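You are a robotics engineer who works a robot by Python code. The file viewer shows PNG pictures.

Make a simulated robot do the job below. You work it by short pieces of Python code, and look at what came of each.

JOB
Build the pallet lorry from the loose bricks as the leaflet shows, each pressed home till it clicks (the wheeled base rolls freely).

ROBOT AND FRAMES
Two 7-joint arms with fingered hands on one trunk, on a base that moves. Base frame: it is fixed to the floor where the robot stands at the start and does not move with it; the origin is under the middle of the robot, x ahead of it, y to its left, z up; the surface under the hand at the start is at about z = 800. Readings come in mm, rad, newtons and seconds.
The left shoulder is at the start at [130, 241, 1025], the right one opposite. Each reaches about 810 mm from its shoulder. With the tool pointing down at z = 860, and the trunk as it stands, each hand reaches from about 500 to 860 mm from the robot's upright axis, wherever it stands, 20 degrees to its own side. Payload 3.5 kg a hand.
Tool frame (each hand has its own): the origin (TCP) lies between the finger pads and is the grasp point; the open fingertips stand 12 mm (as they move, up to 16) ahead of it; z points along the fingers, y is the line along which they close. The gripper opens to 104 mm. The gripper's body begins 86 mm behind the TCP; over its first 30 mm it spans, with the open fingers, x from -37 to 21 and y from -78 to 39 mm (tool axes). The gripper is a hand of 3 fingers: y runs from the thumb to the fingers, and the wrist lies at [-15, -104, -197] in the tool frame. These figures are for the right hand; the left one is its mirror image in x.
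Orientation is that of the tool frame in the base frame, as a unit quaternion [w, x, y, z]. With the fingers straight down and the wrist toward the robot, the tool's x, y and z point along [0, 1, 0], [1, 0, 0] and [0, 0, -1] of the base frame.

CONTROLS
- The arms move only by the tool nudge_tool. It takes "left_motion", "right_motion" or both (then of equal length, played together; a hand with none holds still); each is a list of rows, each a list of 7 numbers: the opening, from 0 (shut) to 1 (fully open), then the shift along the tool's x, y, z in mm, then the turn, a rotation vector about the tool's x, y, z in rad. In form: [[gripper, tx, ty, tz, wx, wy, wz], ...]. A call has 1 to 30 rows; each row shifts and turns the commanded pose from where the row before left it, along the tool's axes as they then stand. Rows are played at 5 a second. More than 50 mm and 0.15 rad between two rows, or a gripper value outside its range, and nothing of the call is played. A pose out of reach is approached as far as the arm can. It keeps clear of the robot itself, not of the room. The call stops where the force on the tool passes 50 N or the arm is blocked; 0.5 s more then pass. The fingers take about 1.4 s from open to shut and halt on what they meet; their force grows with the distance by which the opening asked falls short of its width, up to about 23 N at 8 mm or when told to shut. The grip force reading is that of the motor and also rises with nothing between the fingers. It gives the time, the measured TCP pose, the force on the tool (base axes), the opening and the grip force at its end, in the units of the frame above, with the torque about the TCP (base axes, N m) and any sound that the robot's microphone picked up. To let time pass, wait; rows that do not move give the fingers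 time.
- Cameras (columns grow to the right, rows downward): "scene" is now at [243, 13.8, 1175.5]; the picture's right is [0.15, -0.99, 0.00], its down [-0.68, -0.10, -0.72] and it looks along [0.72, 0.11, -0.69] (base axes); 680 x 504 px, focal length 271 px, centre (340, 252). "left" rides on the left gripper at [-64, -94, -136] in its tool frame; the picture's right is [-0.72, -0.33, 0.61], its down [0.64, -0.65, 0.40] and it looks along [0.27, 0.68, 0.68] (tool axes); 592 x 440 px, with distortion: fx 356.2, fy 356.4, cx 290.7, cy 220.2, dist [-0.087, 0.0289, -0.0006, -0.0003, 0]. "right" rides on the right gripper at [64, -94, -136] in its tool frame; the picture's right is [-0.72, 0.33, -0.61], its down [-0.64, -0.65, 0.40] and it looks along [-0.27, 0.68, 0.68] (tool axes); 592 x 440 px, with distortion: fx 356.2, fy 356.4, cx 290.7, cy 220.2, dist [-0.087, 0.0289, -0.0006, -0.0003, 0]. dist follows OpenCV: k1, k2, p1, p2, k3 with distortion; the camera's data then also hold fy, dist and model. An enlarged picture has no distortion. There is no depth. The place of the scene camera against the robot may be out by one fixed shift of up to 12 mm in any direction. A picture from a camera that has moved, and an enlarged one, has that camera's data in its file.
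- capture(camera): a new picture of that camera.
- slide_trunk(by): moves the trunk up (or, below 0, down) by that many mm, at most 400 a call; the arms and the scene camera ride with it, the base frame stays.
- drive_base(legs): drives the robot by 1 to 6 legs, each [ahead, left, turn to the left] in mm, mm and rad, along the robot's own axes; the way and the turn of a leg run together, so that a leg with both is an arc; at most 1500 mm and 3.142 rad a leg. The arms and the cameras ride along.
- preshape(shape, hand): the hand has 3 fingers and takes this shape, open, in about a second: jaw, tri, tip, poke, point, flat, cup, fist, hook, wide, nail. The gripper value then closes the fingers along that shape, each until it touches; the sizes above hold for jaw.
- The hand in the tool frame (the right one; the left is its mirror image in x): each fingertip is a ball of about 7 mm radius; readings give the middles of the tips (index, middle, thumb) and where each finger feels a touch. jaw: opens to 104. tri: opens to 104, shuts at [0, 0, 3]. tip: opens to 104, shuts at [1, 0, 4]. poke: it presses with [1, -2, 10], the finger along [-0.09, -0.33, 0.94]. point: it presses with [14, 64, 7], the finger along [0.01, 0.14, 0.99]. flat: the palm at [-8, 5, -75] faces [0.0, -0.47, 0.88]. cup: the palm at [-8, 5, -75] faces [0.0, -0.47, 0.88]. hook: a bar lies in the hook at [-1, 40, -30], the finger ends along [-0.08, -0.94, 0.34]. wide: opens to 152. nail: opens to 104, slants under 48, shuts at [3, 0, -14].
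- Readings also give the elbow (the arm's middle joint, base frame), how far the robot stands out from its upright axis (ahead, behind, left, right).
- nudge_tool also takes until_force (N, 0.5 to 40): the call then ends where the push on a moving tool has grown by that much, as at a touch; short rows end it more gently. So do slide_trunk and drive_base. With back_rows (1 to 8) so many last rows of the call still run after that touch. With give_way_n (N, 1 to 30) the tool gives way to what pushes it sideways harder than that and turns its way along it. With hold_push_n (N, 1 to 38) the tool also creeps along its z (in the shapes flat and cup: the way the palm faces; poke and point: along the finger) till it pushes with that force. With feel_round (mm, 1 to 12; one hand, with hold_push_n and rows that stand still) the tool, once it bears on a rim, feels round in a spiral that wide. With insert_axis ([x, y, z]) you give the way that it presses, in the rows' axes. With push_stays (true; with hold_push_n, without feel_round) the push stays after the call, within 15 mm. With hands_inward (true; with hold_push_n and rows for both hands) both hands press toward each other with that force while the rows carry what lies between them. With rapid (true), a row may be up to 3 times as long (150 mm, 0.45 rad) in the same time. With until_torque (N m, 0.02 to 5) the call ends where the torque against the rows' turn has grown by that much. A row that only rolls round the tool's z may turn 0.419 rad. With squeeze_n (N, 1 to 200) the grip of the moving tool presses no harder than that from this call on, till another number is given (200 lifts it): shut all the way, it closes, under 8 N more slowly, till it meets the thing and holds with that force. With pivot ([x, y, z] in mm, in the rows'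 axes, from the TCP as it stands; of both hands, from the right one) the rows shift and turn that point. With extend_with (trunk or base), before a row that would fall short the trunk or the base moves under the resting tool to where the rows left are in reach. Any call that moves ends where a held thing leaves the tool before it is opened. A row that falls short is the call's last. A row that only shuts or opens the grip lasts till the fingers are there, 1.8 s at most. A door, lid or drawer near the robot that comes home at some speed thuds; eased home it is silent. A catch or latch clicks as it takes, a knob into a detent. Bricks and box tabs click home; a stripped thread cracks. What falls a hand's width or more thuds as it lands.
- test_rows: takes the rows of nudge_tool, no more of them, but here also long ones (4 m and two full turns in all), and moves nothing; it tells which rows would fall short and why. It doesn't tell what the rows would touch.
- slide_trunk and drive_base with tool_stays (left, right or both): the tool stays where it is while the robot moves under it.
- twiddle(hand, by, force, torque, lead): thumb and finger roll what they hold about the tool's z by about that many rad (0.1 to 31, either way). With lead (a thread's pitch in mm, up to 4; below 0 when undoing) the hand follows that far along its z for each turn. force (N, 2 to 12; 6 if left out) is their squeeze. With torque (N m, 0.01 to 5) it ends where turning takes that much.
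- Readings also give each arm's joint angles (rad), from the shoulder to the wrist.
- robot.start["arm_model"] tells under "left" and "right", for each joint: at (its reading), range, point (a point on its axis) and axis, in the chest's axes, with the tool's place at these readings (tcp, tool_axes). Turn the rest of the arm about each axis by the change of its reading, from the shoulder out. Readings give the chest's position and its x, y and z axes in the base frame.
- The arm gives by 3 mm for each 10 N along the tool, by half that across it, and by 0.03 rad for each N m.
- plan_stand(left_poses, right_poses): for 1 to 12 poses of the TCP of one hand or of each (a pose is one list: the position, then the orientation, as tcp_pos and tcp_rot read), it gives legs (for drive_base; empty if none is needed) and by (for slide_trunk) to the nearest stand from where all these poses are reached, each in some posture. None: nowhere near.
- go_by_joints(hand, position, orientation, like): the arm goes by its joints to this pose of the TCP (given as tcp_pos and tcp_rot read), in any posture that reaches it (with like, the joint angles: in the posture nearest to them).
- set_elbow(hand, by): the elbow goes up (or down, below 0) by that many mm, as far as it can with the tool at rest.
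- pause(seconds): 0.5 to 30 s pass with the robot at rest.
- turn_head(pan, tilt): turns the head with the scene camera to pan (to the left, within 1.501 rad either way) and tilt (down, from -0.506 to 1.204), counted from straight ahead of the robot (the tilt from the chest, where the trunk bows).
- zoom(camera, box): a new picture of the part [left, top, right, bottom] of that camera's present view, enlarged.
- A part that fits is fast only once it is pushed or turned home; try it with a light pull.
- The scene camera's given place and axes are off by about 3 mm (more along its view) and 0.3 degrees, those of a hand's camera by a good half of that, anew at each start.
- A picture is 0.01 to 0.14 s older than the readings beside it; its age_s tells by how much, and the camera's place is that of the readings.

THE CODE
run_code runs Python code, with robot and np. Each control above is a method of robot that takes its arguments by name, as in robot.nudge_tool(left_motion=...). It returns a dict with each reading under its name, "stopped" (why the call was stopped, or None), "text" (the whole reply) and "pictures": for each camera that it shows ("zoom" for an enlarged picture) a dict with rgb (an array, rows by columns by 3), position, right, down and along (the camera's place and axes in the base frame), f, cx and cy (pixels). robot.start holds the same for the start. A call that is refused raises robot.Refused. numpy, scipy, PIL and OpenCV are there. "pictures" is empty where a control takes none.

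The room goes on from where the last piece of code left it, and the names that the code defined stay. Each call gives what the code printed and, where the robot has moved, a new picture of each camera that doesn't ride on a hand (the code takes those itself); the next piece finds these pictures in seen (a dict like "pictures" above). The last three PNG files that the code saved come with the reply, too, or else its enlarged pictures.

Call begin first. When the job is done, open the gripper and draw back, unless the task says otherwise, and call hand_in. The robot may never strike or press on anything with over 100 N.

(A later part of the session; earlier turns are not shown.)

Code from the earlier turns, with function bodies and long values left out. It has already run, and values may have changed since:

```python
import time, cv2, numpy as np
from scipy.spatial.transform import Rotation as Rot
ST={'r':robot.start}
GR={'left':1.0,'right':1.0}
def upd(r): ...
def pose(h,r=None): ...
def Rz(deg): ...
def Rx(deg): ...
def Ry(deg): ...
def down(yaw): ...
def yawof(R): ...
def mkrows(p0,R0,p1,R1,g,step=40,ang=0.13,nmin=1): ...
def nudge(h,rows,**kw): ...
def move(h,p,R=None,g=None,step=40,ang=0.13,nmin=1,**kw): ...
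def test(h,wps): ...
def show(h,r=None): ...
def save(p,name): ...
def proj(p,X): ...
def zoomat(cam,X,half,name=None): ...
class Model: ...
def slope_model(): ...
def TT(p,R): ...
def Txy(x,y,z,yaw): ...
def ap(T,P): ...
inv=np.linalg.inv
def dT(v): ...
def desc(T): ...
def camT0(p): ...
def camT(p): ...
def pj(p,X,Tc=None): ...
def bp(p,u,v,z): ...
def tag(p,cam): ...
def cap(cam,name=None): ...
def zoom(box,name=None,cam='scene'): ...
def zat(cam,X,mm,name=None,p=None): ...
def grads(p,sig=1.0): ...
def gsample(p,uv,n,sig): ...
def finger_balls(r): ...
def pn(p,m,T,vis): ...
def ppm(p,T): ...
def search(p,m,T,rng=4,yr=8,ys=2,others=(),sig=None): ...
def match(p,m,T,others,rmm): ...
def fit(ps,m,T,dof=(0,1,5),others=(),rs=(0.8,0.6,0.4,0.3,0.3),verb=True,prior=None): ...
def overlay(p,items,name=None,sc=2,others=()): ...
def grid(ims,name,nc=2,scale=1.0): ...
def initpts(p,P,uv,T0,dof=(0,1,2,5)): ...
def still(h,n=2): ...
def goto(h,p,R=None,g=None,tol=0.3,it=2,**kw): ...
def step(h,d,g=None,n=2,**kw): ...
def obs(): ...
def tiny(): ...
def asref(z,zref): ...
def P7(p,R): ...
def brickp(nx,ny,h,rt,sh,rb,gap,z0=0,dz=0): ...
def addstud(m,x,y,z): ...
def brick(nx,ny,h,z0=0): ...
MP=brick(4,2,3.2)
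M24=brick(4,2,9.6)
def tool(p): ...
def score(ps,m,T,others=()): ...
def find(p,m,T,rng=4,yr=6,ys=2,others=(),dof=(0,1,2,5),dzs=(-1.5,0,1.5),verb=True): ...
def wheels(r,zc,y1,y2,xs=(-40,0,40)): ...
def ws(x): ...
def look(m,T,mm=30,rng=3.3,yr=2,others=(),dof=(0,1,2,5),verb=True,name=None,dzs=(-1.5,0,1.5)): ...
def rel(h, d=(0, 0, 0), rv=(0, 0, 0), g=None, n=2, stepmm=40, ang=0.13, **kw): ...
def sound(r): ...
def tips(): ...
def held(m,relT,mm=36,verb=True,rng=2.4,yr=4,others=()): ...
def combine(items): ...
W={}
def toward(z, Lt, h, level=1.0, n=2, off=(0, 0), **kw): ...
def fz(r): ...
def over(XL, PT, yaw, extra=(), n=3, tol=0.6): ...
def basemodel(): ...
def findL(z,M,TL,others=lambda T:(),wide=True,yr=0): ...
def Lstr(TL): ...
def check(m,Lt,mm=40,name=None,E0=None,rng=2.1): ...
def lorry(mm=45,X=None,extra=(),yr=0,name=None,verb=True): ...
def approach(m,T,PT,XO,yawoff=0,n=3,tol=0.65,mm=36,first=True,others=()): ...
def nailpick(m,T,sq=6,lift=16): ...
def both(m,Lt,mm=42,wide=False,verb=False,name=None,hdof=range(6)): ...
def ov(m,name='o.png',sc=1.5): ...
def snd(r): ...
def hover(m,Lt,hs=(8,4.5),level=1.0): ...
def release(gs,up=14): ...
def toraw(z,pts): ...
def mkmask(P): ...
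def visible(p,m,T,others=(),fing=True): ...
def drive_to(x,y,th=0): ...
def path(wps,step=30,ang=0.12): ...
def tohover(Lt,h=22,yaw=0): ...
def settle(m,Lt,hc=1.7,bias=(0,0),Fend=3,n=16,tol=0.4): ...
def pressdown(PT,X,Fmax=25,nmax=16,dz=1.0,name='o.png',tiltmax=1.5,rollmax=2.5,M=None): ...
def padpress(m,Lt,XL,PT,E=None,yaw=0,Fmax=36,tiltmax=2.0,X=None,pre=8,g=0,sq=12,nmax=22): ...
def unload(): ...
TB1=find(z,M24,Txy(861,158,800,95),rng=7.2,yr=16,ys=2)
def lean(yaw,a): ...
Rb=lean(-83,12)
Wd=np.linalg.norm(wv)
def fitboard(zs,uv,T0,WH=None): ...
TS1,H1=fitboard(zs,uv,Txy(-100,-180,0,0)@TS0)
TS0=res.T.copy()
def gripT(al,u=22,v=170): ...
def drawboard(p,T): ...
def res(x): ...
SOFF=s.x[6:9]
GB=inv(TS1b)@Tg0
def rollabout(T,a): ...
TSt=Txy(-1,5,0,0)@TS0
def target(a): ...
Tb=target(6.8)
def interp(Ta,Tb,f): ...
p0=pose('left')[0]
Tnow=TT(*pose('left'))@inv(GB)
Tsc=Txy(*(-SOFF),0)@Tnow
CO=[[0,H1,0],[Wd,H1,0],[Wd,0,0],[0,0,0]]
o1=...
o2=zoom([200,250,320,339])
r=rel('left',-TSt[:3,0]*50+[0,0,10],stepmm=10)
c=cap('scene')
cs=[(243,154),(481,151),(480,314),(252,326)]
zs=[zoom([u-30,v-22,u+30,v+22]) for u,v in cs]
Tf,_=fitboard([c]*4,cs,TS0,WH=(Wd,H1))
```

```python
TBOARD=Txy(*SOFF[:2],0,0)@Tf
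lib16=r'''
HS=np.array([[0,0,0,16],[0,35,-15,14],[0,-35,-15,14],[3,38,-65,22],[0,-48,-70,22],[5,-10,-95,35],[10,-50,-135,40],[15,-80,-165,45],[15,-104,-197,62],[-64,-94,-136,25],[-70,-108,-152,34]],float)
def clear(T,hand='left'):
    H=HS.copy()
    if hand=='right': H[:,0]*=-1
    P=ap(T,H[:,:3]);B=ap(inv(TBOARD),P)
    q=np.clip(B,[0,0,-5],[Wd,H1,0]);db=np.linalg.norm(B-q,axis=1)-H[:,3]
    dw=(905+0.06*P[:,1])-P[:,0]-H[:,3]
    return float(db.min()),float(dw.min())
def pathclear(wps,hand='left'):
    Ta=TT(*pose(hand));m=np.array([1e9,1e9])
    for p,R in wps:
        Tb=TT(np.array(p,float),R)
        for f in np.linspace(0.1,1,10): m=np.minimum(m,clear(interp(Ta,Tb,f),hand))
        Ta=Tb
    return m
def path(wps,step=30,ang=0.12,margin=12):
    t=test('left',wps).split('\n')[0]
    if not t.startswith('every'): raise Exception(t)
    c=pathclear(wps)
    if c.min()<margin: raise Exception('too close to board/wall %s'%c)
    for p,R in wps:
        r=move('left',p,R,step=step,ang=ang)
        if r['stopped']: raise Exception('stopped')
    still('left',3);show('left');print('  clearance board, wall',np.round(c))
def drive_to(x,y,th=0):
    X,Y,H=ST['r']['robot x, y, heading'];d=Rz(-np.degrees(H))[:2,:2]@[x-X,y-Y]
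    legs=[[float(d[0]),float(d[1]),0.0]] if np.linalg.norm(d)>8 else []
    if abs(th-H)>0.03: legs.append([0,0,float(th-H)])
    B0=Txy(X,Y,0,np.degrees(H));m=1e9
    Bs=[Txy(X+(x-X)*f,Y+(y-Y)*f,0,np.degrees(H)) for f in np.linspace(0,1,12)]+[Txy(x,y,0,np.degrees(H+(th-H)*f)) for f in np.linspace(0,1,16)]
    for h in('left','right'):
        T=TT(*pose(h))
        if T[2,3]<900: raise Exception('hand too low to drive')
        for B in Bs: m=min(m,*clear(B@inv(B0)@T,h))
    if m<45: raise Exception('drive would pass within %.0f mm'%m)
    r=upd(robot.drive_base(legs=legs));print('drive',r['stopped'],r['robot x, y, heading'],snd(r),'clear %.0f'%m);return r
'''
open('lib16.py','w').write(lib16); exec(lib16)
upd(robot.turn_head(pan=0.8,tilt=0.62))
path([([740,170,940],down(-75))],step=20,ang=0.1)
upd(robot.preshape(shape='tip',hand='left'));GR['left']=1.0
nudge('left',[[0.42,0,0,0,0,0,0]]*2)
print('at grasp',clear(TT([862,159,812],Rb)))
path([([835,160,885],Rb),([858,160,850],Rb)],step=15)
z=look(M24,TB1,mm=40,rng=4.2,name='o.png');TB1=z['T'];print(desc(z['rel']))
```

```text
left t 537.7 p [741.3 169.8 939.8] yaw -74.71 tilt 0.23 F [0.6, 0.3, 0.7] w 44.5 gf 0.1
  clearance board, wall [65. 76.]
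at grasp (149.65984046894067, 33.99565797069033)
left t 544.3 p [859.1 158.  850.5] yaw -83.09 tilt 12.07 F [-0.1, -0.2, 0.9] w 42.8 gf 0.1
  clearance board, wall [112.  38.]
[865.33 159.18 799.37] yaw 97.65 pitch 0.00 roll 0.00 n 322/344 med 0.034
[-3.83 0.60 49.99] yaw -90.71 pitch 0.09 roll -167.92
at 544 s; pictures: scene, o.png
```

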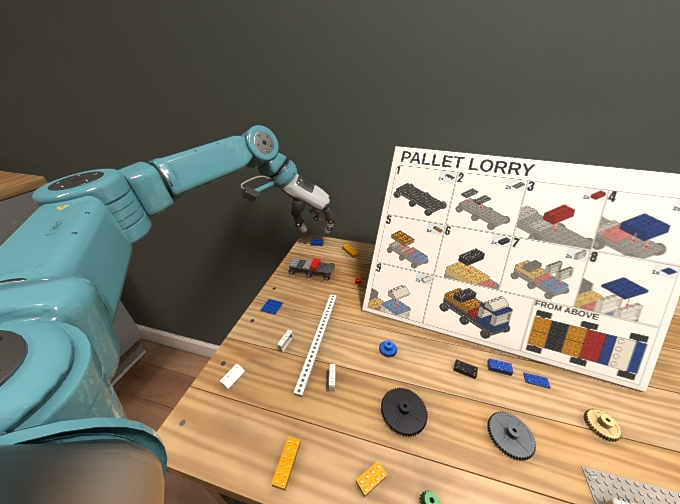

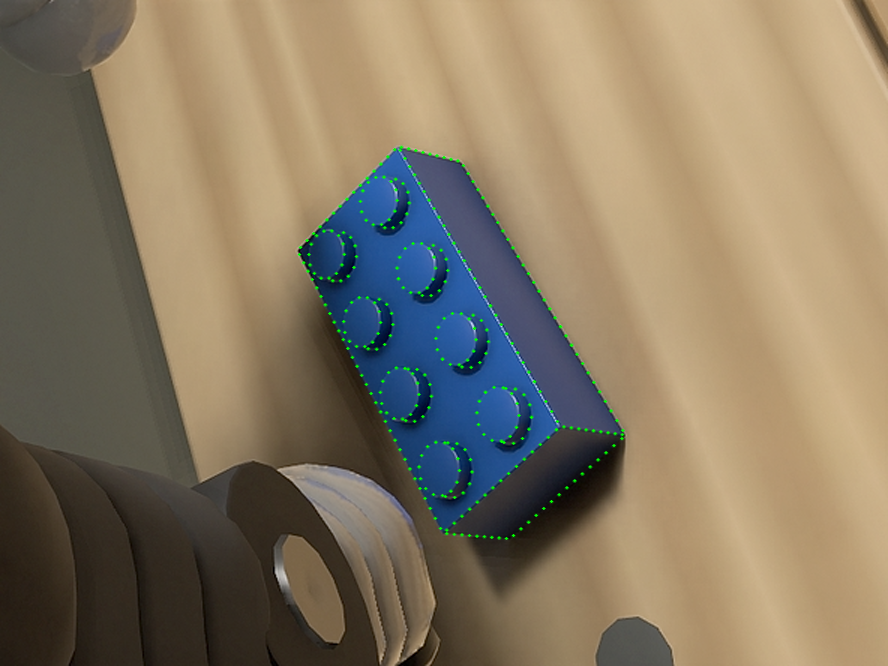

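```python
lib17=r'''
def approach(m,T,PT,XO,yawoff=0,n=3,tol=0.65,mm=36,others=(),ln=0):
    for i in range(n):
        z=look(m,T,mm=mm,verb=False,others=others);T=z['T'];Tt=tool(z)
        Rg=T[:3,:3]@down(yawoff)@Ry(ln);rv=Rot.from_matrix(Rg@Tt[:3,:3].T).as_rotvec()
        if np.linalg.norm(rv)<0.008: rv*=0;Rg=Tt[:3,:3]
        d=ap(T,XO)-Rg@np.array(PT)-Tt[:3,3]
        print('approach: off',np.round(d,1),'rot %.1f'%np.degrees(np.linalg.norm(rv)),desc(T)[:36],'sc %.2f'%score(z,m,T))
        if score(z,m,T)<2.15: overlay(z,[(m,T)],'o.png',sc=1);raise Exception('poor fit')
        if np.abs(d).max()<tol and not rv.any(): break
        c=clear(TT(Tt[:3,3]+d,Rg))
        if min(c)<8: raise Exception('too close %s'%(c,))
        r=rel('left',d,rv,stepmm=15)
        if r['stopped']: raise Exception('stopped')
    return T
BALL=[0,-0.3,3.3]
def tippick(m,T,sq=8,touch=True):
    g=GR['left']
    if touch:
        p,R=pose('left');t=R.T@[0,0,-1.0]
        r=nudge('left',[[g,*map(float,t),0,0,0]]*9,until_force=2.0)
        r=nudge('left',[[0,0,0,0,0,0,0]]*3,hold_push_n=2.5,squeeze_n=sq);show('left')
    else: r=nudge('left',[[0,0,0,0,0,0,0]]*4,squeeze_n=sq);show('left')
    z=look(m,T,mm=36,dof=range(6),verb=False,yr=4);print('gripped',desc(z['rel']),tips().tolist())
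    r=rel('left',[0,0,16],stepmm=8);show('left')
    z=held(m,z['rel'],verb=False);print('lifted',desc(z['rel']),'sc %.2f'%score(z,m,z['T']));W['rel']=z['rel'];W['sc']=0
    overlay(z,[(m,z['T'])],'o.png',sc=1);return z
def tohover(Lt,h=22,up=35):
    G=W['TL']@Lt@Txy(0,0,h,0)@inv(W['rel']);print('hand yaw %.1f'%yawof(G[:3,:3]))
    path([(G[:3,3]+[0,0,up],G[:3,:3]),(G[:3,3],G[:3,:3])],step=20,ang=0.1)
'''
open('lib17.py','w').write(lib17); exec(lib17)
TB1=TB1@Txy(0,0,0,180)
TB1=approach(M24,TB1,BALL,[0,0,8.6+17],n=1,ln=8)
TB1=approach(M24,TB1,BALL,[0,0,8.6+4],n=3,ln=8)
z=tippick(M24,TB1)
```

```text
approach: off [  6.3  -0.1 -20.8] rot 4.1 [865.32 159.20 799.39] yaw -82.34 pi sc 2.85
approach: off [  0.5  -0.2 -13.2] rot 0.0 [863.71 158.84 799.64] yaw -82.36 pi sc 2.84
approach: off [ 0.5 -0.2 -0.8] rot 0.0 [865.08 158.37 798.33] yaw -82.35 pi sc 2.88
approach: off [-0.7 -0.4 -0.5] rot 0.0 [864.87 158.40 799.84] yaw -82.42 pi sc 2.89
STOPPED stopped in row 6 (left hand): the force on the tool changed by as much as was asked; the commanded pose now lies on the row's line, as far along as the tool got
left t 551.3 p [864.6 156.8 812.6] yaw -82.19 tilt 8.16 F [0.4, -0.4, 2.6] w 28.9 gf 8.1
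gripped [-0.98 0.17 12.18] yaw 88.64 pitch 0.00 roll 172.26 [[-0.3, 21.2, 4.1], [9.1, -3.0, -56.2], [-0.4, -21.0, 2.4]]
left t 552.2 p [863.9 156.2 826. ] yaw -82.20 tilt 8.15 F [0.1, 0.0, -0.7] w 28.3 gf 7.7
lifted [-0.63 0.16 12.44] yaw 89.33 pitch 0.73 roll 172.58 sc 2.84
at 552 s; pictures: scene, o.png
```

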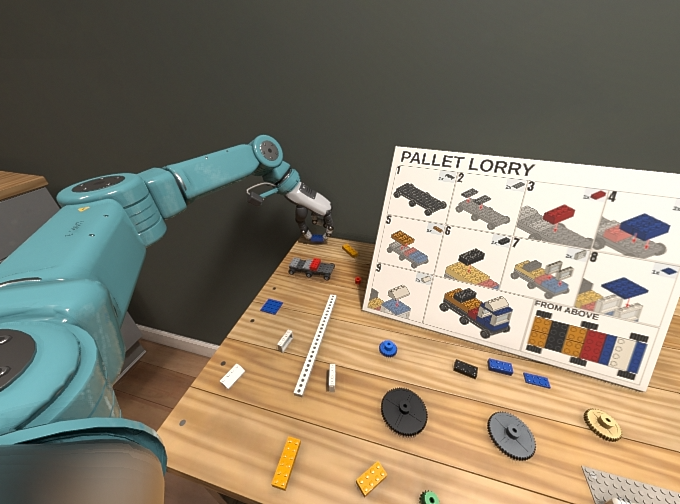

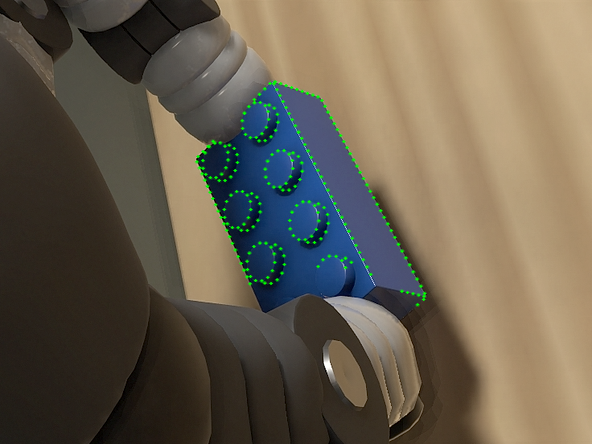

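```python
lib18=r'''
def hover(m,Lt,hs=(8,4.5),level=1.0,off=(0,0)):
    z=W['z']
    for h in hs:
        r=toward(z,Lt,h,level=level,stepmm=6,off=off);z=both(m,Lt)
        if W['sc']<2.15 or z['scL']<2.15 or r['stopped']: ov(m);raise Exception('poor fit')
        if r['left_ft_force'][2]>2.5: ov(m);raise Exception('touch')
    return z
'''
open('lib18.py','w').write(lib18); exec(lib18)
rel('left',[-10,0,45],stepmm=15,n=0)
path([([800,165,895],down(-45)@Ry(8))],step=20,ang=0.1)
Lt=Txy(24,0,0,90);tohover(Lt,h=24,up=25)
z=both(M24,Lt,wide=True);print(desc(W['rel']))
z=hover(M24,Lt,hs=(14,11.5,6),off=(0,-1.3))
z=hover(M24,Lt,hs=(4,),off=(0,-0.3));ov(M24)
```

```text
left t 556.0 p [801.9 164.7 897.2] yaw -45.19 tilt 8.01 F [-1.4, -0.1, -0.2] w 29.2 gf 8.0
  clearance board, wall [126.  40.]
hand yaw -2.6
left t 560.1 p [757.2 114.3 851.9] yaw -2.80 tilt 7.24 F [-0.3, -0.4, 0.3] w 28.9 gf 8.0
  clearance board, wall [75. 68.]
seat err [0.90 -0.77 23.78] yaw -0.94 pitch 0.50 roll -0.41 | sc 2.78 2.73 | L 758.4 140.9 816.1 -92.03 F [-0.3, -0.4, 0.3]
[-1.24 0.09 12.52] yaw 90.30 pitch 0.39 roll 172.27
seat err [-0.14 -2.63 14.07] yaw 0.18 pitch 0.03 roll -0.34 | sc 2.80 2.65 | L 756.3 140.4 815.6 -92.18 F [-0.3, 0.4, 0.8]
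seat err [0.14 -0.57 11.54] yaw 0.20 pitch 0.29 roll 0.08 | sc 2.84 2.71 | L 757.4 139.4 816.1 -92.14 F [0.0, 0.7, 0.8]
seat err [-0.57 -0.66 6.58] yaw 0.17 pitch -0.07 roll 0.29 | sc 2.80 2.68 | L 758.1 140.7 816.1 -92.05 F [0.6, -0.1, 0.7]
seat err [1.20 -0.51 4.04] yaw -0.35 pitch -0.34 roll -0.13 | sc 2.82 2.69 | L 757.1 139.7 815.9 -92.12 F [-0.5, -0.2, 0.3]
at 563 s; pictures: scene, o.png
```

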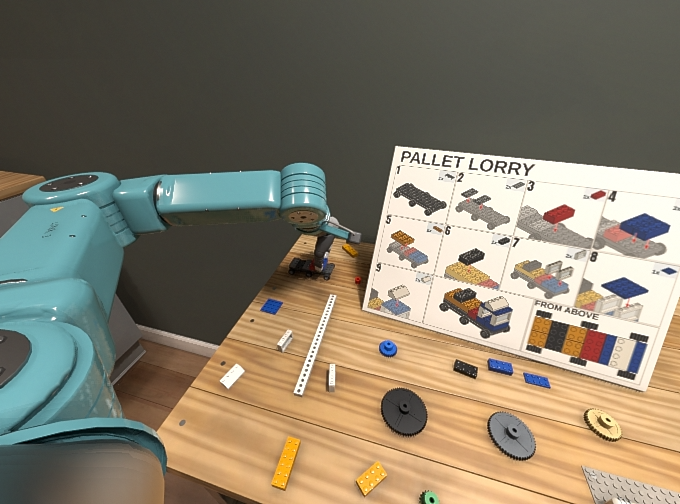

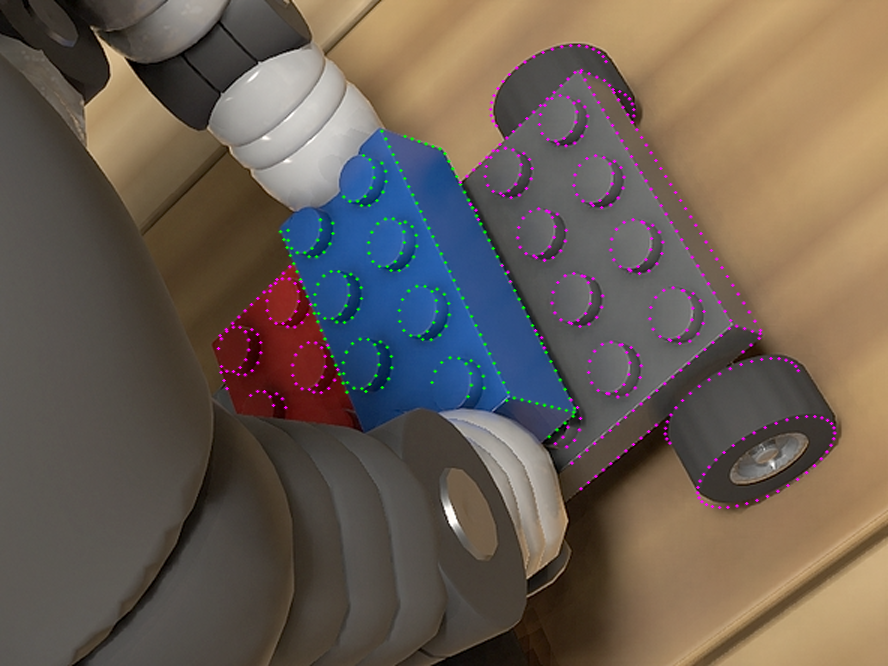

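```python
z=settle(M24,Lt,hc=1.7,bias=(0,-0.1))
if np.abs(z['E'][:2,3]).max()<0.5 and z['E'][2,3]<1.55:
    release([0.32,0.36,0.40,0.42],up=22)
    move('left',pose('left')[0]+[0,4,0],down(-2));still('left')
    z=check(M24,Lt,name='o.png')
```

```text
seat err [0.01 0.30 1.79] yaw 0.18 pitch -0.44 roll -0.15 | sc 2.81 2.66 | L 757.4 140.6 816.2 -92.06 F [0.4, -0.6, 0.2]
seat err [-0.97 0.09 1.81] yaw 0.14 pitch -0.35 roll -0.12 | sc 2.81 2.67 | L 758.7 140.2 815.3 -92.16 F [0.2, -0.2, -0.2]
seat err [-1.48 -1.39 3.24] yaw 0.35 pitch 0.54 roll -0.69 | sc 2.82 2.66 | L 757.8 141.0 815.0 -92.04 F [-0.4, -0.5, 0.9]
seat err [-1.57 -1.50 3.40] yaw 0.31 pitch 0.64 roll -0.86 | sc 2.79 2.64 | L 759.0 141.0 815.5 -92.69 F [-2.2, 0.6, 3.9]
at 567 s; pictures: scene, o.png
```

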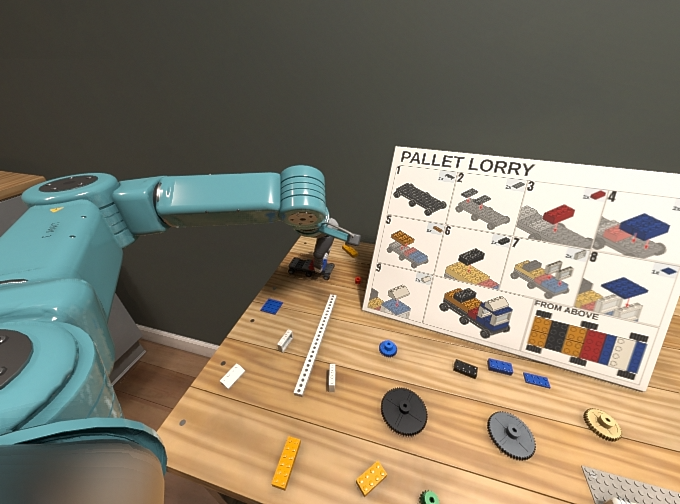

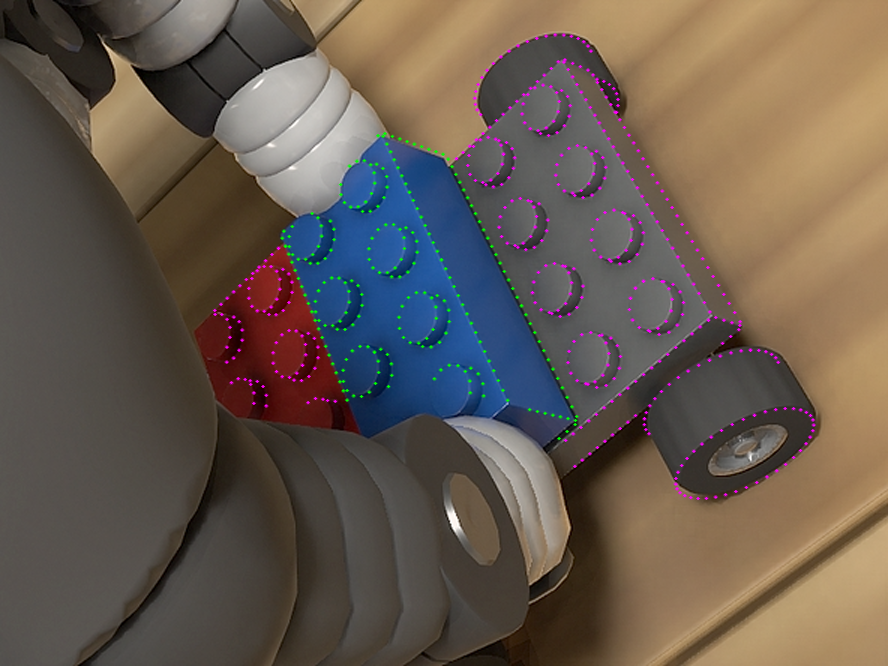

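```python
def centred(z,Lt,E):
    v=ap(inv(W['TL']@Lt),camT(z)[:3,3]);v/=v[2];k=-(v[:2]@E[:2,3])/(v[:2]@v[:2]);return E[2,3]+k,np.linalg.norm(E[:2,3]+k*v[:2])
z=W['z'];print(centred(z,Lt,z['E']),desc(W['rel']))
T2=fit(z,M24,W['TL']@Lt@Txy(0,0,1.25,0),range(6),rs=(0.4,0.3,0.25,0.25));print(desc(inv(W['TL']@Lt)@T2),score(z,M24,T2),score(z,M24,W['Tp']),desc(inv(tool(z))@T2))
zz=zat('left',ap(W['TL']@Lt,[0,0,4]),24)
grid([zz,overlay(zz,[(M24,T2)],sc=1)],'o.png')
```

```text
(np.float64(0.9574797380907989), np.float64(0.05950825450629299)) [-2.29 -2.20 9.62] yaw 90.41 pitch -0.55 roll 171.60
[758.06 117.25 816.55] yaw -2.60 pitch 0.20 roll 0.72 n 197/215 med 0.012
[0.22 0.28 1.08] yaw 0.09 pitch 0.20 roll 0.72 2.8092408145149252 2.7923239696581295 [-0.85 -0.39 12.14] yaw 90.56 pitch -0.09 roll 173.18
at 567 s; pictures: o.png
```

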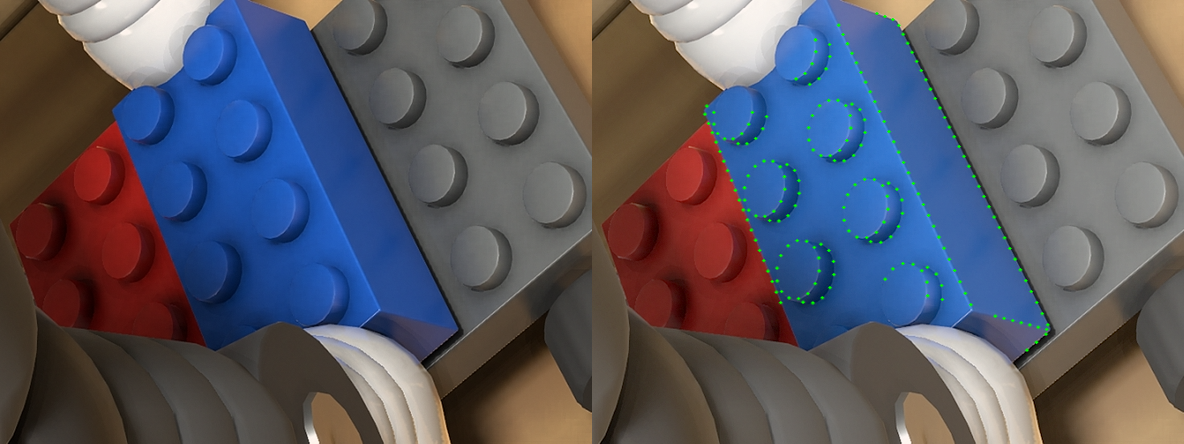

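```python
lib19=r'''
def centred(z,Lt,E):
    v=ap(inv(W['TL']@Lt),camT(z)[:3,3]);v/=v[2];k=-(v[:2]@E[:2,3])/(v[:2]@v[:2]);return E[2,3]+k,np.linalg.norm(E[:2,3]+k*v[:2])
def both(m,Lt,mm=42,wide=False,verb=False,name=None,hdof=range(6)):
    p=cap('left');Tp=tool(p)@W['rel'];TL=W['TL']
    X=(ap(Tp,[0,0,m.dim[2]*0.6])+ap(TL@Lt,[0,0,0]))/2
    z=zat('left',X,mm,p=p);Tp0=tool(z)@W['rel']
    c=[fit(z,m,Tp0,hdof,rs=rs,verb=False) for rs in((0.45,0.3,0.25,0.25),(1.0,0.8,0.6,0.4,0.3,0.25))]
    val=lambda T:score(z,m,T)-0.03*np.linalg.norm(T[:3,3]-Tp0[:3,3])
    Tp=max(c,key=val)
    if wide or score(z,m,Tp)<W.get('sc',0)*0.95:
        for ax in ([0,0,0],[4,0,0],[-4,0,0]):
            c.append(find(z,m,Tp0@dT(np.r_[0,0,0,ax]),rng=2.4,yr=4,dof=hdof,verb=False,dzs=(-1,1)))
        Tp=max(c,key=val)
    W['sc']=score(z,m,Tp)
    TL=findL(z,W['ML'],TL,others=lambda T:[(m,Tp)],yr=2 if wide else 0)
    W['rel']=inv(tool(z))@Tp;W['TL']=TL;W['z']=z;W['Tp']=Tp
    E=inv(TL@Lt)@Tp;z['E']=E;z['scL']=score(z,W['ML'],TL,[(m,Tp)])
    e=Rot.from_matrix(E[:3,:3]).as_euler('ZYX',degrees=True)
    print('err %.2f %.2f %.2f ypr %.1f %.1f %.1f'%(*E[:3,3],*e),'| c %.2f %.2f | rel %.1f %.1f %.1f | sc %.2f %.2f |'%(*centred(z,Lt,E),*W['rel'][:3,3],W['sc'],z['scL']),Lstr(TL),'F',ST['r']['left_ft_force'])
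    if name: overlay(z,[(m,Tp),(W['ML'],TL)],name,sc=1.5)
    return z
'''
open('lib19.py','w').write(lib19); exec(lib19)
release([0.32,0.36,0.40,0.42],up=22)
move('left',pose('left')[0]+[0,4,0],down(-2));still('left')
z=check(M24,Lt)
PT0=[0,-0.5,11.8]
if centred(z,Lt,z['E'])[1]<0.3 and centred(z,Lt,z['E'])[0]<1.6: r=padpress(M24,Lt,[24-2.5,0,1.25+11.3],PT0,g=0.025,X=[24,0,4])
```

```text
left t 571.0 p [759.2 115.9 850.6] yaw -2.04 tilt 7.54 F [-0.1, -0.4, 0.3] w 43.6 gf 0.2
on lorry [0.16 0.10 1.13] yaw 0.02 pitch 0.03 roll 0.14 | z if centred 1.41 (miss 0.01) | sc 2.80 2.64 | L 759.9 142.0 816.4 -92.58
[[-1.1, 8.5, 3.8], [8.8, -3.6, -47.1], [0.2, -8.8, 3.4]]
over: off [ 1.3   -0.187 -2.187]
over: off [-0.631 -0.617 -5.638]
over: off [0.17  1.062 0.143]
over: off [-0.607 -0.021 -0.895]
0 F [-0.8 -0.4 -0.5] pt [21.8 -0.7 13.7] L 759.0 144.3 yaw -92.6 tilt -0.5 0.3 sc 2.64 []
1 F [-1.6  0.4  1.3] pt [21.9 -0.8 13.4] L 759.0 144.3 yaw -92.5 tilt -0.5 0.3 sc 2.65 []
2 F [0.6 0.2 6.2] pt [21.8 -1.3 12.8] L 758.2 141.5 yaw -92.6 tilt -0.4 0.3 sc 2.68 []
3 F [-1.5  0.2  9.2] pt [21.9 -0.6 12.7] L 759.5 141.8 yaw -92.5 tilt -0.4 0.2 sc 2.64 []
4 F [-1.3 -0.1 11.2] pt [22.2 -0.9 12.4] L 757.9 143.2 yaw -92.5 tilt -0.4 0.2 sc 2.68 []
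5 F [-3.9  0.3 17.4] pt [22.2 -1.  12.3] L 757.8 143.2 yaw -92.5 tilt -0.4 0.2 sc 2.71 []
6 F [-4.6  0.4 20.1] pt [22.2 -1.  12. ] L 759.4 141.9 yaw -92.5 tilt -0.5 0.3 sc 2.71 []
7 F [ 1.3  0.4 17.4] pt [21.3  0.9 10.3] L 758.6 141.5 yaw -92.5 tilt -0.5 0.3 sc 2.73 []
8 F [ 1.6  0.3 21.2] pt [21.5  0.9 10.4] L 760.4 141.0 yaw -92.5 tilt -0.4 0.3 sc 2.71 []
9 F [-0.9 -0.2 25.9] pt [21.4  1.7  9.9] L 760.2 138.8 yaw -92.5 tilt -0.3 0.3 sc 2.72 []
10 F [-1.2  0.4 29.6] pt [22.   1.   9.5] L 758.6 139.9 yaw -92.6 tilt -0.5 0.3 sc 2.73 ['heard: click']
[[-1.7, 3.4, 2.8], [8.8, -2.1, -59.3], [0.2, -7.0, 1.0]]
at 590 s; pictures: scene, o.png
```

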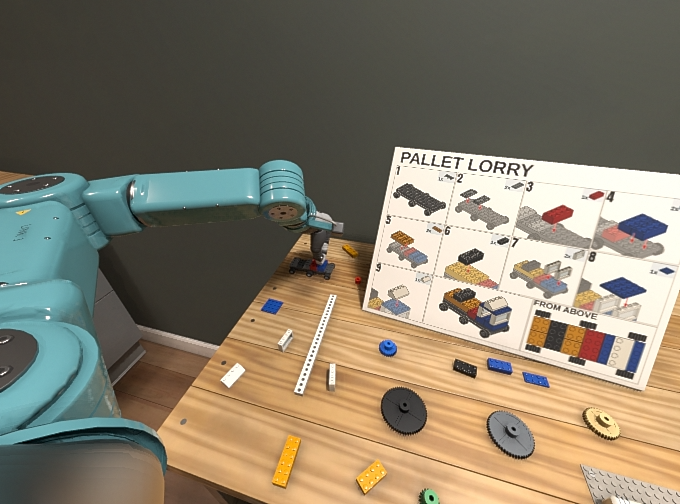

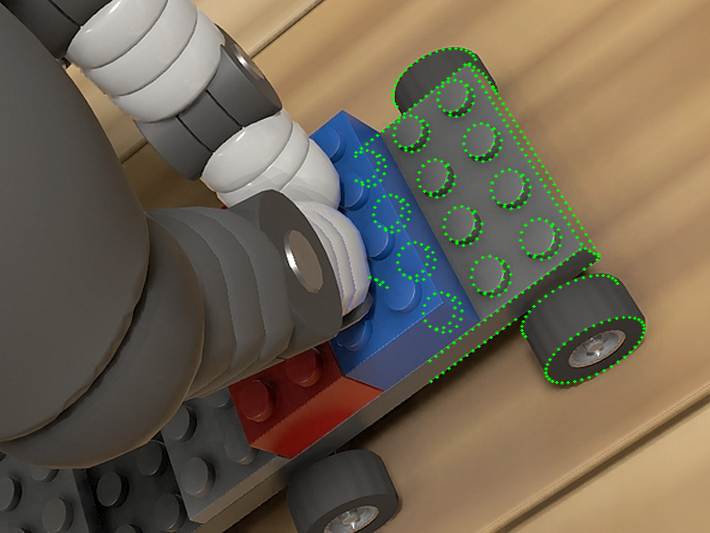

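```python
unload()
r=rel('left',[-4,8,4],g=0.40,n=4)
z=check(M24,Lt,mm=40);o1=overlay(z,[(M24,W['Tp']),(W['ML'],W['TL'])],sc=1)
W['parts'].append((M24,Lt));W['ML']=combine(W['parts'])
path([([720,160,920],down(-20)),([580,60,920],down(-70)),([565,-100,910],down(-90)),([575,-195,875],down(-92))])
z=zat('left',[582,-208,806],75)
TB2=find(z,M24,Txy(585,-210,800,-92),rng=7.2,yr=14,ys=2);TBK=find(z,M24,Txy(575,-157,800,-100),rng=7.2,yr=14,ys=2);TBP=find(z,MP,Txy(579,-258,800,-95),rng=7.2,yr=14,ys=2)
o2=overlay(z,[(M24,TB2),(M24,TBK),(MP,TBP)],sc=1);grid([o1,o2],'o.png')
print(desc(inv(TB2)@TBK),desc(inv(TB2)@TBP))
```

```text
STOPPED stopped in row 9 (left hand): the held thing left the tool; the commanded pose is now the measured one
['stopped in row 9 (left hand): the held thing left the tool; the commanded pose is now the measured one']
left t 594.9 p [759.1 121.7 858.9] yaw -2.75 tilt 0.11 F [-0.1, -0.4, -0.3] w 1.4 gf 0.0
on lorry [-0.17 -0.05 0.21] yaw 0.25 pitch 0.24 roll 0.31 | z if centred -0.07 (miss 0.04) | sc 2.81 2.72 | L 758.9 141.1 815.5 -93.03
left t 602.7 p [ 574.3 -195.7  873.8] yaw -92.18 tilt 0.11 F [0.7, 0.3, -0.9] w 40.6 gf 0.0
  clearance board, wall [ 68. 102.]
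[588.66 -208.05 800.64] yaw -94.90 pitch 0.00 roll 0.00 n 220/230 med 0.059
[574.37 -155.75 800.50] yaw -104.72 pitch 0.00 roll 0.00 n 237/244 med 0.054
[578.82 -256.84 800.83] yaw -94.47 pitch 0.00 roll 0.00 n 308/330 med 0.053
[-50.89 -18.71 -0.14] yaw -9.82 pitch 0.00 roll 0.00 [49.45 -5.64 0.19] yaw 0.43 pitch 0.00 roll 0.00
at 603 s; pictures: scene, o.png
```

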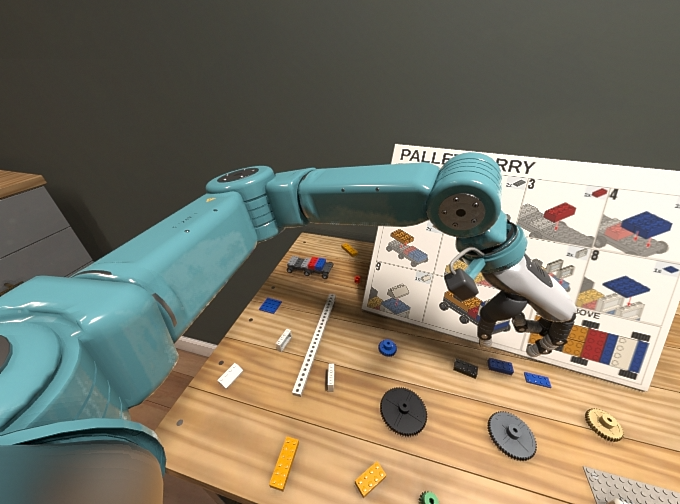

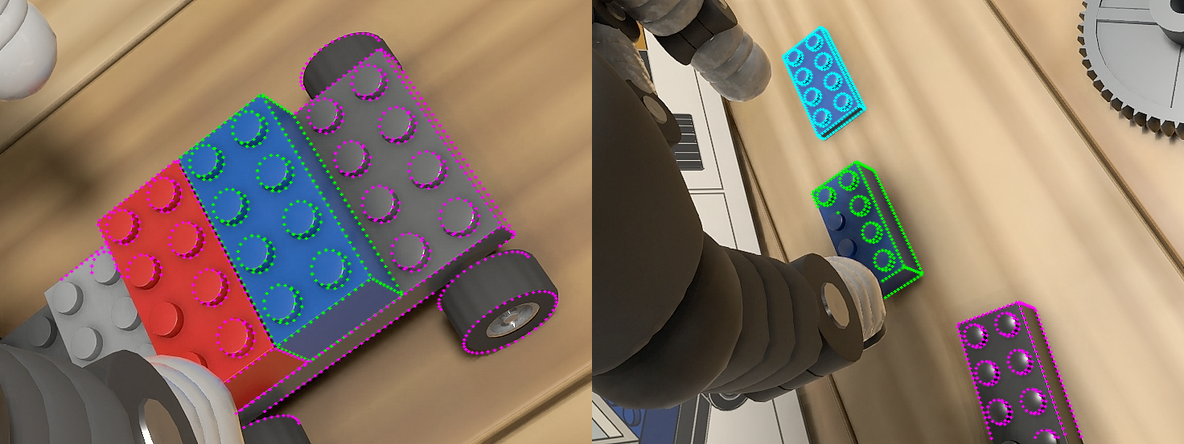

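```python
nudge('left',[[0.36,0,0,0,0,0,0]]*3);show('left');print(tips().tolist())
TB2=approach(M24,TB2,BALL,[-1,0,8.4+18],n=1)
TB2=approach(M24,TB2,BALL,[-1,0,8.4+13],n=2)
TB2=approach(M24,TB2,BALL,[-1,0,8.4+4],n=2)
print(ST['r']['left_ft_force'])
z=tippick(M24,TB2)
```

```text
left t 603.6 p [ 574.4 -195.7  873.9] yaw -92.06 tilt 0.11 F [-0.2, 0.1, -0.8] w 36.5 gf 0.1
[[-0.1, 25.2, 4.2], [8.7, -4.0, -47.0], [0.1, -27.1, 3.3]]
approach: off [ 16.1 -13.  -44.5] rot 2.9 [588.77 -208.12 800.40] yaw -94.87 p sc 2.88
approach: off [-0.3  0.2 -7.1] rot 0.0 [591.05 -207.09 799.75] yaw -94.94 p sc 2.99
approach: off [-0.1 -0.7  0.2] rot 0.0 [589.86 -208.55 800.24] yaw -95.00 p sc 2.98
approach: off [-0.4  0.3 -8.7] rot 0.0 [589.88 -207.41 799.18] yaw -94.93 p sc 2.98
approach: off [-0.2  0.5  0.1] rot 0.0 [587.96 -207.38 800.09] yaw -94.92 p sc 2.95
[-0.7, -0.2, 1.0]
STOPPED stopped in row 7 (left hand): the force on the tool changed by as much as was asked; the commanded pose now lies on the row's line, as far along as the tool got
left t 610.7 p [ 591.7 -209.   811.9] yaw -95.04 tilt 0.16 F [-0.2, 0.5, 3.1] w 26.5 gf 8.1
gripped [-0.76 -0.97 11.96] yaw 90.11 pitch -0.36 roll -179.61 [[-0.1, 19.8, 3.7], [7.8, -2.8, -57.3], [-0.2, -22.1, 2.8]]
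left t 611.6 p [ 590.2 -207.3  826.5] yaw -95.04 tilt 0.11 F [0.4, 0.5, 0.0] w 26.1 gf 7.9
lifted [-0.57 -0.33 12.53] yaw 89.56 pitch -0.10 roll -179.46 sc 2.89
at 612 s; pictures: scene, o.png
```

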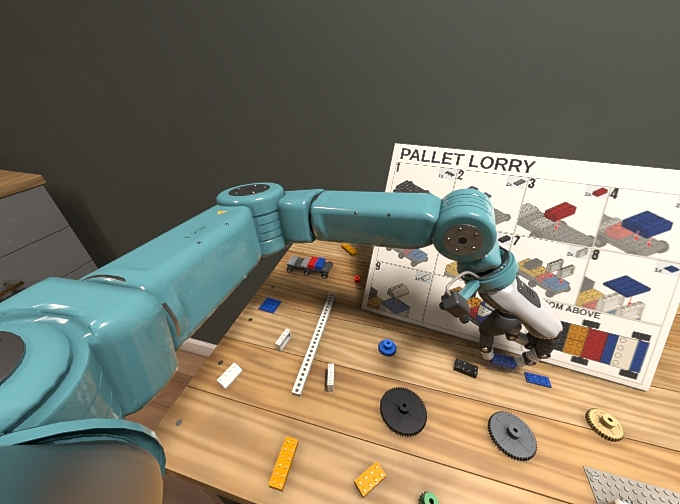

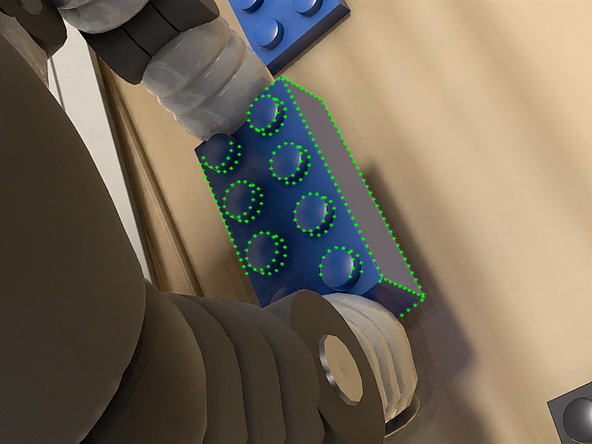

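```python
rel('left',[-15,0,60],stepmm=15,n=0)
path([([565,-80,905],down(-88)),([590,80,915],down(-60)),([700,140,910],down(-15))],step=25,ang=0.1)
Lt=Txy(40,0,0,90);tohover(Lt,h=24,up=25)
z=both(M24,Lt,wide=True)
z=hover(M24,Lt,hs=(14,11.5,6),off=(0,-1.3))
z=hover(M24,Lt,hs=(4,),off=(0,-0.3))
z=settle(M24,Lt,hc=1.7,bias=(0,-0.1),Fend=2.2)
```

```text
left t 619.2 p [700.6 137.2 911.5] yaw -14.70 tilt 0.34 F [-0.2, 0.0, -0.1] w 27.6 gf 7.9
  clearance board, wall [ 74. 154.]
hand yaw -3.5
left t 623.1 p [758.1 101.9 851.4] yaw -3.32 tilt 0.51 F [-0.3, 0.5, 0.2] w 27.6 gf 7.9
  clearance board, wall [74. 94.]
err 1.51 -1.12 23.12 ypr -0.9 1.1 0.4 | c 24.05 1.78 | rel -0.2 -0.5 12.1 | sc 2.83 2.69 | L 758.9 142.6 816.6 -92.95 F [-0.3, 0.5, 0.2]
err -0.47 -2.87 14.50 ypr 1.6 -0.1 -0.7 | c 11.71 2.12 | rel -0.7 -0.5 12.1 | sc 2.78 2.59 | L 759.3 142.7 816.3 -92.99 F [0.0, -0.5, 0.4]
err 0.07 -1.30 11.32 ypr 0.0 -0.0 0.0 | c 10.44 1.13 | rel -0.7 -0.4 12.2 | sc 2.80 2.55 | L 759.3 143.0 815.9 -92.86 F [-0.2, -0.7, -0.2]
err -0.06 -1.41 6.30 ypr -0.0 -0.1 -0.1 | c 5.22 1.16 | rel -0.7 -0.3 12.3 | sc 2.83 2.70 | L 758.0 142.3 816.6 -92.89 F [0.1, -0.1, 1.3]
err -0.32 -0.51 3.56 ypr -2.0 -0.9 -0.0 | c 2.84 0.26 | rel -0.7 -0.9 12.3 | sc 2.82 2.67 | L 759.1 143.2 815.6 -92.80 F [0.0, 0.2, -0.3]
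err 0.28 -0.62 2.61 ypr -0.1 -1.1 -0.0 | c 2.45 0.67 | rel -0.7 -0.8 12.3 | sc 2.81 2.69 | L 758.6 143.0 815.8 -92.84 F [-0.3, 0.7, -0.3]
err 0.74 -0.45 2.41 ypr 0.2 -0.9 0.0 | c 2.88 0.79 | rel -0.6 -0.3 12.6 | sc 2.79 2.67 | L 758.7 143.1 815.7 -92.89 F [0.3, -0.5, -0.8]
err -0.53 0.07 2.44 ypr 0.2 -0.8 0.0 | c 1.92 0.35 | rel -0.7 -0.3 12.6 | sc 2.83 2.65 | L 759.8 144.1 815.7 -92.86 F [-0.1, 0.5, -0.3]
err 0.49 0.16 2.42 ypr 0.3 -0.8 -0.1 | c 3.07 0.15 | rel -0.7 -0.4 12.5 | sc 2.81 2.61 | L 758.0 145.4 814.9 -92.92 F [-0.3, -0.3, -0.9]
err -1.15 -0.49 3.55 ypr 0.3 -0.9 -0.0 | c 1.95 0.24 | rel -0.7 -0.4 12.5 | sc 2.82 2.66 | L 759.0 144.0 814.6 -93.07 F [0.0, 0.0, -0.2]
err 0.79 -0.49 2.50 ypr 1.5 -0.9 -0.5 | c 3.01 0.85 | rel -1.3 -0.4 12.5 | sc 2.82 2.72 | L 760.2 142.6 816.8 -92.91 F [-0.5, 0.2, 0.4]
err 0.35 -1.09 1.63 ypr -0.1 -0.9 0.6 | c 1.25 1.11 | rel -1.1 -0.5 12.4 | sc 2.84 2.75 | L 758.8 146.7 815.4 -92.80 F [0.5, 0.1, -0.3]
err -0.84 -1.26 1.60 ypr -0.6 -0.3 0.9 | c -0.18 0.61 | rel -0.9 -0.3 12.2 | sc 2.85 2.76 | L 759.8 146.5 816.0 -92.94 F [-0.4, -0.2, 1.7]
err -0.41 -1.27 1.50 ypr -0.9 -0.2 0.8 | c 0.18 0.85 | rel -0.8 -0.4 11.9 | sc 2.83 2.75 | L 758.8 148.4 815.4 -92.91 F [-0.7, -0.4, 3.9]
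at 635 s; pictures: scene, o.png
```

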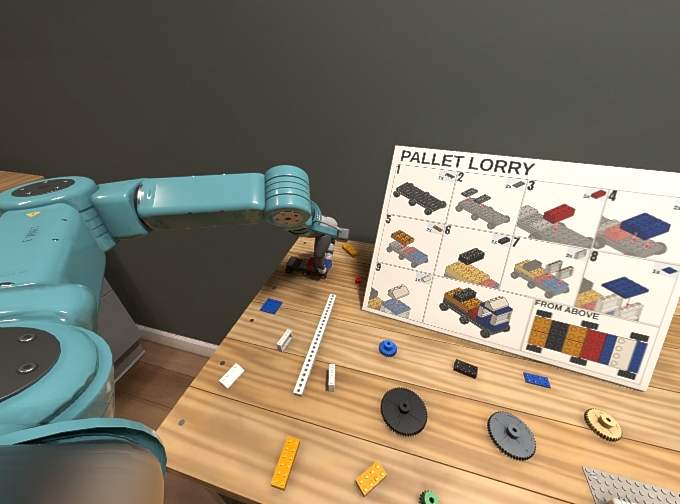

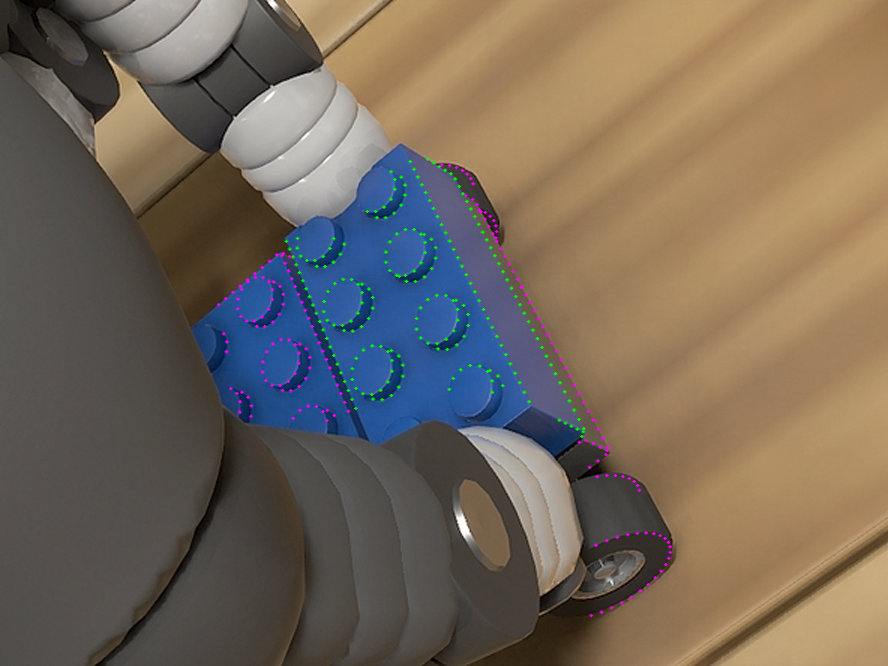

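```python
lib20=r'''
def settle(m,Lt,hc=1.7,bias=(0,0),Fend=2.5,n=24,tol=0.45):
    z=W['z'];bias=np.array(bias,float)
    for i in range(n):
        E=z['E'];h=E[2,3];F=ST['r']['left_ft_force'][2];b=bias
        e=E[:2,3]-b;lat=np.abs(e).max();yawerr=abs(np.degrees(np.arctan2(E[1,0],E[0,0])))
        hz,miss=centred(z,Lt,E)
        if hz<1.6 and miss<0.25 and np.abs(E[:2,3]).max()<0.5 and h<1.7:
            if F>Fend or h<0.4: ov(m);return z
            r=rel('left',[0,0,-1],n=3)
        elif h<hc+0.25 and (lat>0.75 or F>Fend):
            r=rel('left',[0,0,2+max(F,0)/1.5],n=3)
        elif lat<=tol+(0.25 if h<hc+0.25 else 0) and yawerr<0.8:
            r=rel('left',[0,0,-max(1.0,min(2.0,h-hc-0.5))],n=3)
        else:
            ht=float(np.clip(h,hc+1.0,hc+1.8))
            if yawerr<0.6:
                d=-(W['TL']@Lt)[:3,:2]@(e*(np.abs(e)>tol*0.7));r=rel('left',d+[0,0,ht-h],n=3)
            else: r=toward(z,Lt,ht,level=0,n=3,off=b)
        if snd(r): print(snd(r))
        z=both(m,Lt)
        if W['sc']<2.15 or z['scL']<2.15: ov(m);raise Exception('poor fit')
    ov(m);raise Exception('not settled')
'''
open('lib20.py','w').write(lib20); exec(lib20)
z=settle(M24,Lt,hc=1.7,bias=(0,-0.25),Fend=2.0)
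```

```text
err 0.77 -1.48 3.73 ypr -0.8 -1.0 0.0 | c 3.53 1.66 | rel -0.9 -0.3 12.6 | sc 2.78 2.75 | L 759.1 148.9 816.5 -92.85 F [0.0, -0.1, 0.1]
err 0.41 -0.05 3.73 ypr -0.1 -1.0 0.1 | c 4.15 0.27 | rel -0.9 -0.2 12.6 | sc 2.83 2.62 | L 758.2 147.8 816.1 -92.90 F [0.1, 0.0, 0.3]
err 0.49 -0.05 2.22 ypr -0.1 -1.2 0.1 | c 2.73 0.31 | rel -0.8 -0.1 12.8 | sc 2.82 2.70 | L 759.5 147.9 815.0 -92.92 F [-0.5, -0.3, 0.0]
err -0.60 -0.41 3.45 ypr -0.1 -1.2 0.1 | c 2.50 0.02 | rel -0.9 -0.1 12.7 | sc 2.82 2.65 | L 758.7 147.9 817.2 -92.86 F [0.4, 0.3, -0.5]
err -0.60 -0.38 3.41 ypr -0.1 -1.2 0.1 | c 2.48 0.01 | rel -0.8 -0.1 12.7 | sc 2.81 2.66 | L 758.7 147.9 817.2 -92.88 F [-1.1, 0.5, 0.3]
err 0.43 -0.14 3.30 ypr -0.1 -1.2 -0.0 | c 3.69 0.35 | rel -0.9 -0.2 12.6 | sc 2.82 2.65 | L 760.0 148.2 815.5 -92.78 F [0.0, -0.6, -0.2]
err 0.46 -0.14 1.76 ypr -0.1 -1.2 0.1 | c 2.16 0.37 | rel -0.8 -0.1 12.8 | sc 2.78 2.67 | L 759.3 148.7 815.6 -92.99 F [-0.6, 0.2, 0.0]
err 0.12 0.08 1.26 ypr -0.1 -0.6 0.1 | c 1.45 0.00 | rel -0.7 -0.1 12.4 | sc 2.79 2.65 | L 759.0 147.6 815.5 -93.06 F [-0.3, 0.1, 0.4]
err 0.24 0.16 1.02 ypr -0.1 -0.4 0.2 | c 1.39 0.01 | rel -0.6 0.1 12.3 | sc 2.80 2.67 | L 759.1 147.6 815.5 -93.11 F [0.5, 0.6, 1.7]
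err 0.26 0.18 0.96 ypr -0.0 -0.2 0.1 | c 1.36 0.01 | rel -0.5 0.2 12.0 | sc 2.77 2.67 | L 759.7 147.6 815.2 -93.32 F [0.2, -0.7, 3.1]
at 644 s; pictures: scene, o.png
```

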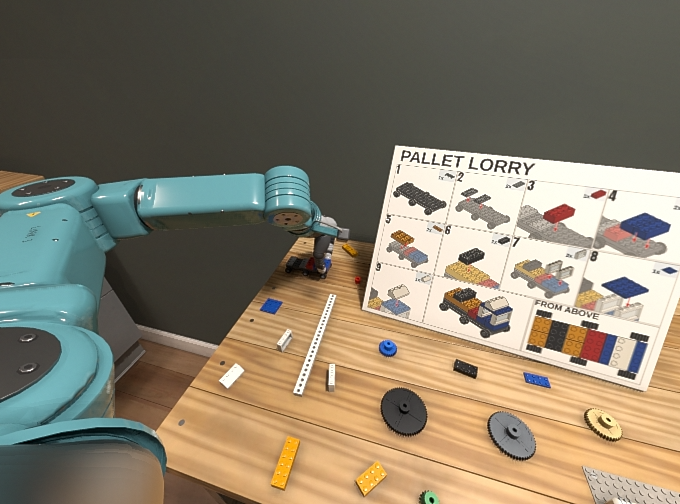

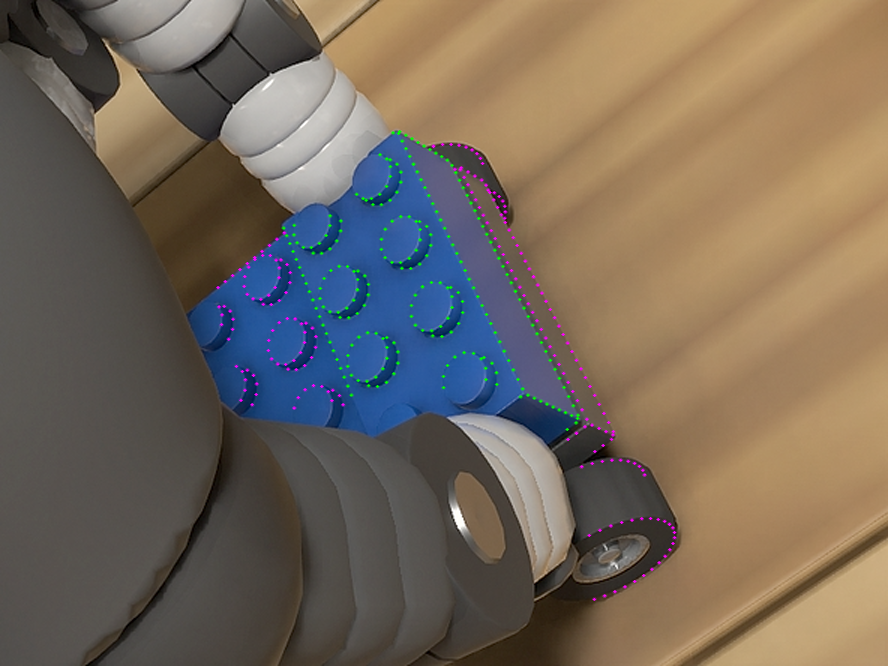

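```python
release([0.32,0.36,0.40,0.42],up=22)
move('left',pose('left')[0]+[0,6,0],down(-3));still('left')
z=check(M24,Lt)
if centred(z,Lt,z['E'])[1]<0.3 and centred(z,Lt,z['E'])[0]<1.6: r=padpress(M24,Lt,[35.5,0,1.25+11.3],PT0,g=0.025,X=[28,0,4],tiltmax=2.5,Fmax=38)
```

```text
left t 647.3 p [757.  108.5 851.4] yaw -3.24 tilt 1.09 F [-0.2, 0.2, 0.6] w 42.0 gf 0.0
on lorry [0.10 0.11 1.09] yaw -0.11 pitch -0.21 roll 0.09 | z if centred 1.31 (miss 0.04) | sc 2.80 2.77 | L 759.8 148.2 816.4 -93.10
[[-1.4, 9.2, 4.6], [8.7, -3.8, -48.5], [-0.5, -9.2, 2.5]]
over: off [ 0.278 -1.765 -2.182]
over: off [ 0.152 -0.732 -5.747]
over: off [-0.157  0.379  0.014]
0 F [ 0.   0.7 -0.2] pt [36.8 -0.  13.5] L 760.5 149.2 yaw -93.1 tilt -2.9 0.2 sc 2.65 []
[[-0.7, 8.5, 3.3], [8.7, -3.8, -48.5], [-0.5, -9.2, 2.5]]
at 653 s; pictures: scene, o.png
```

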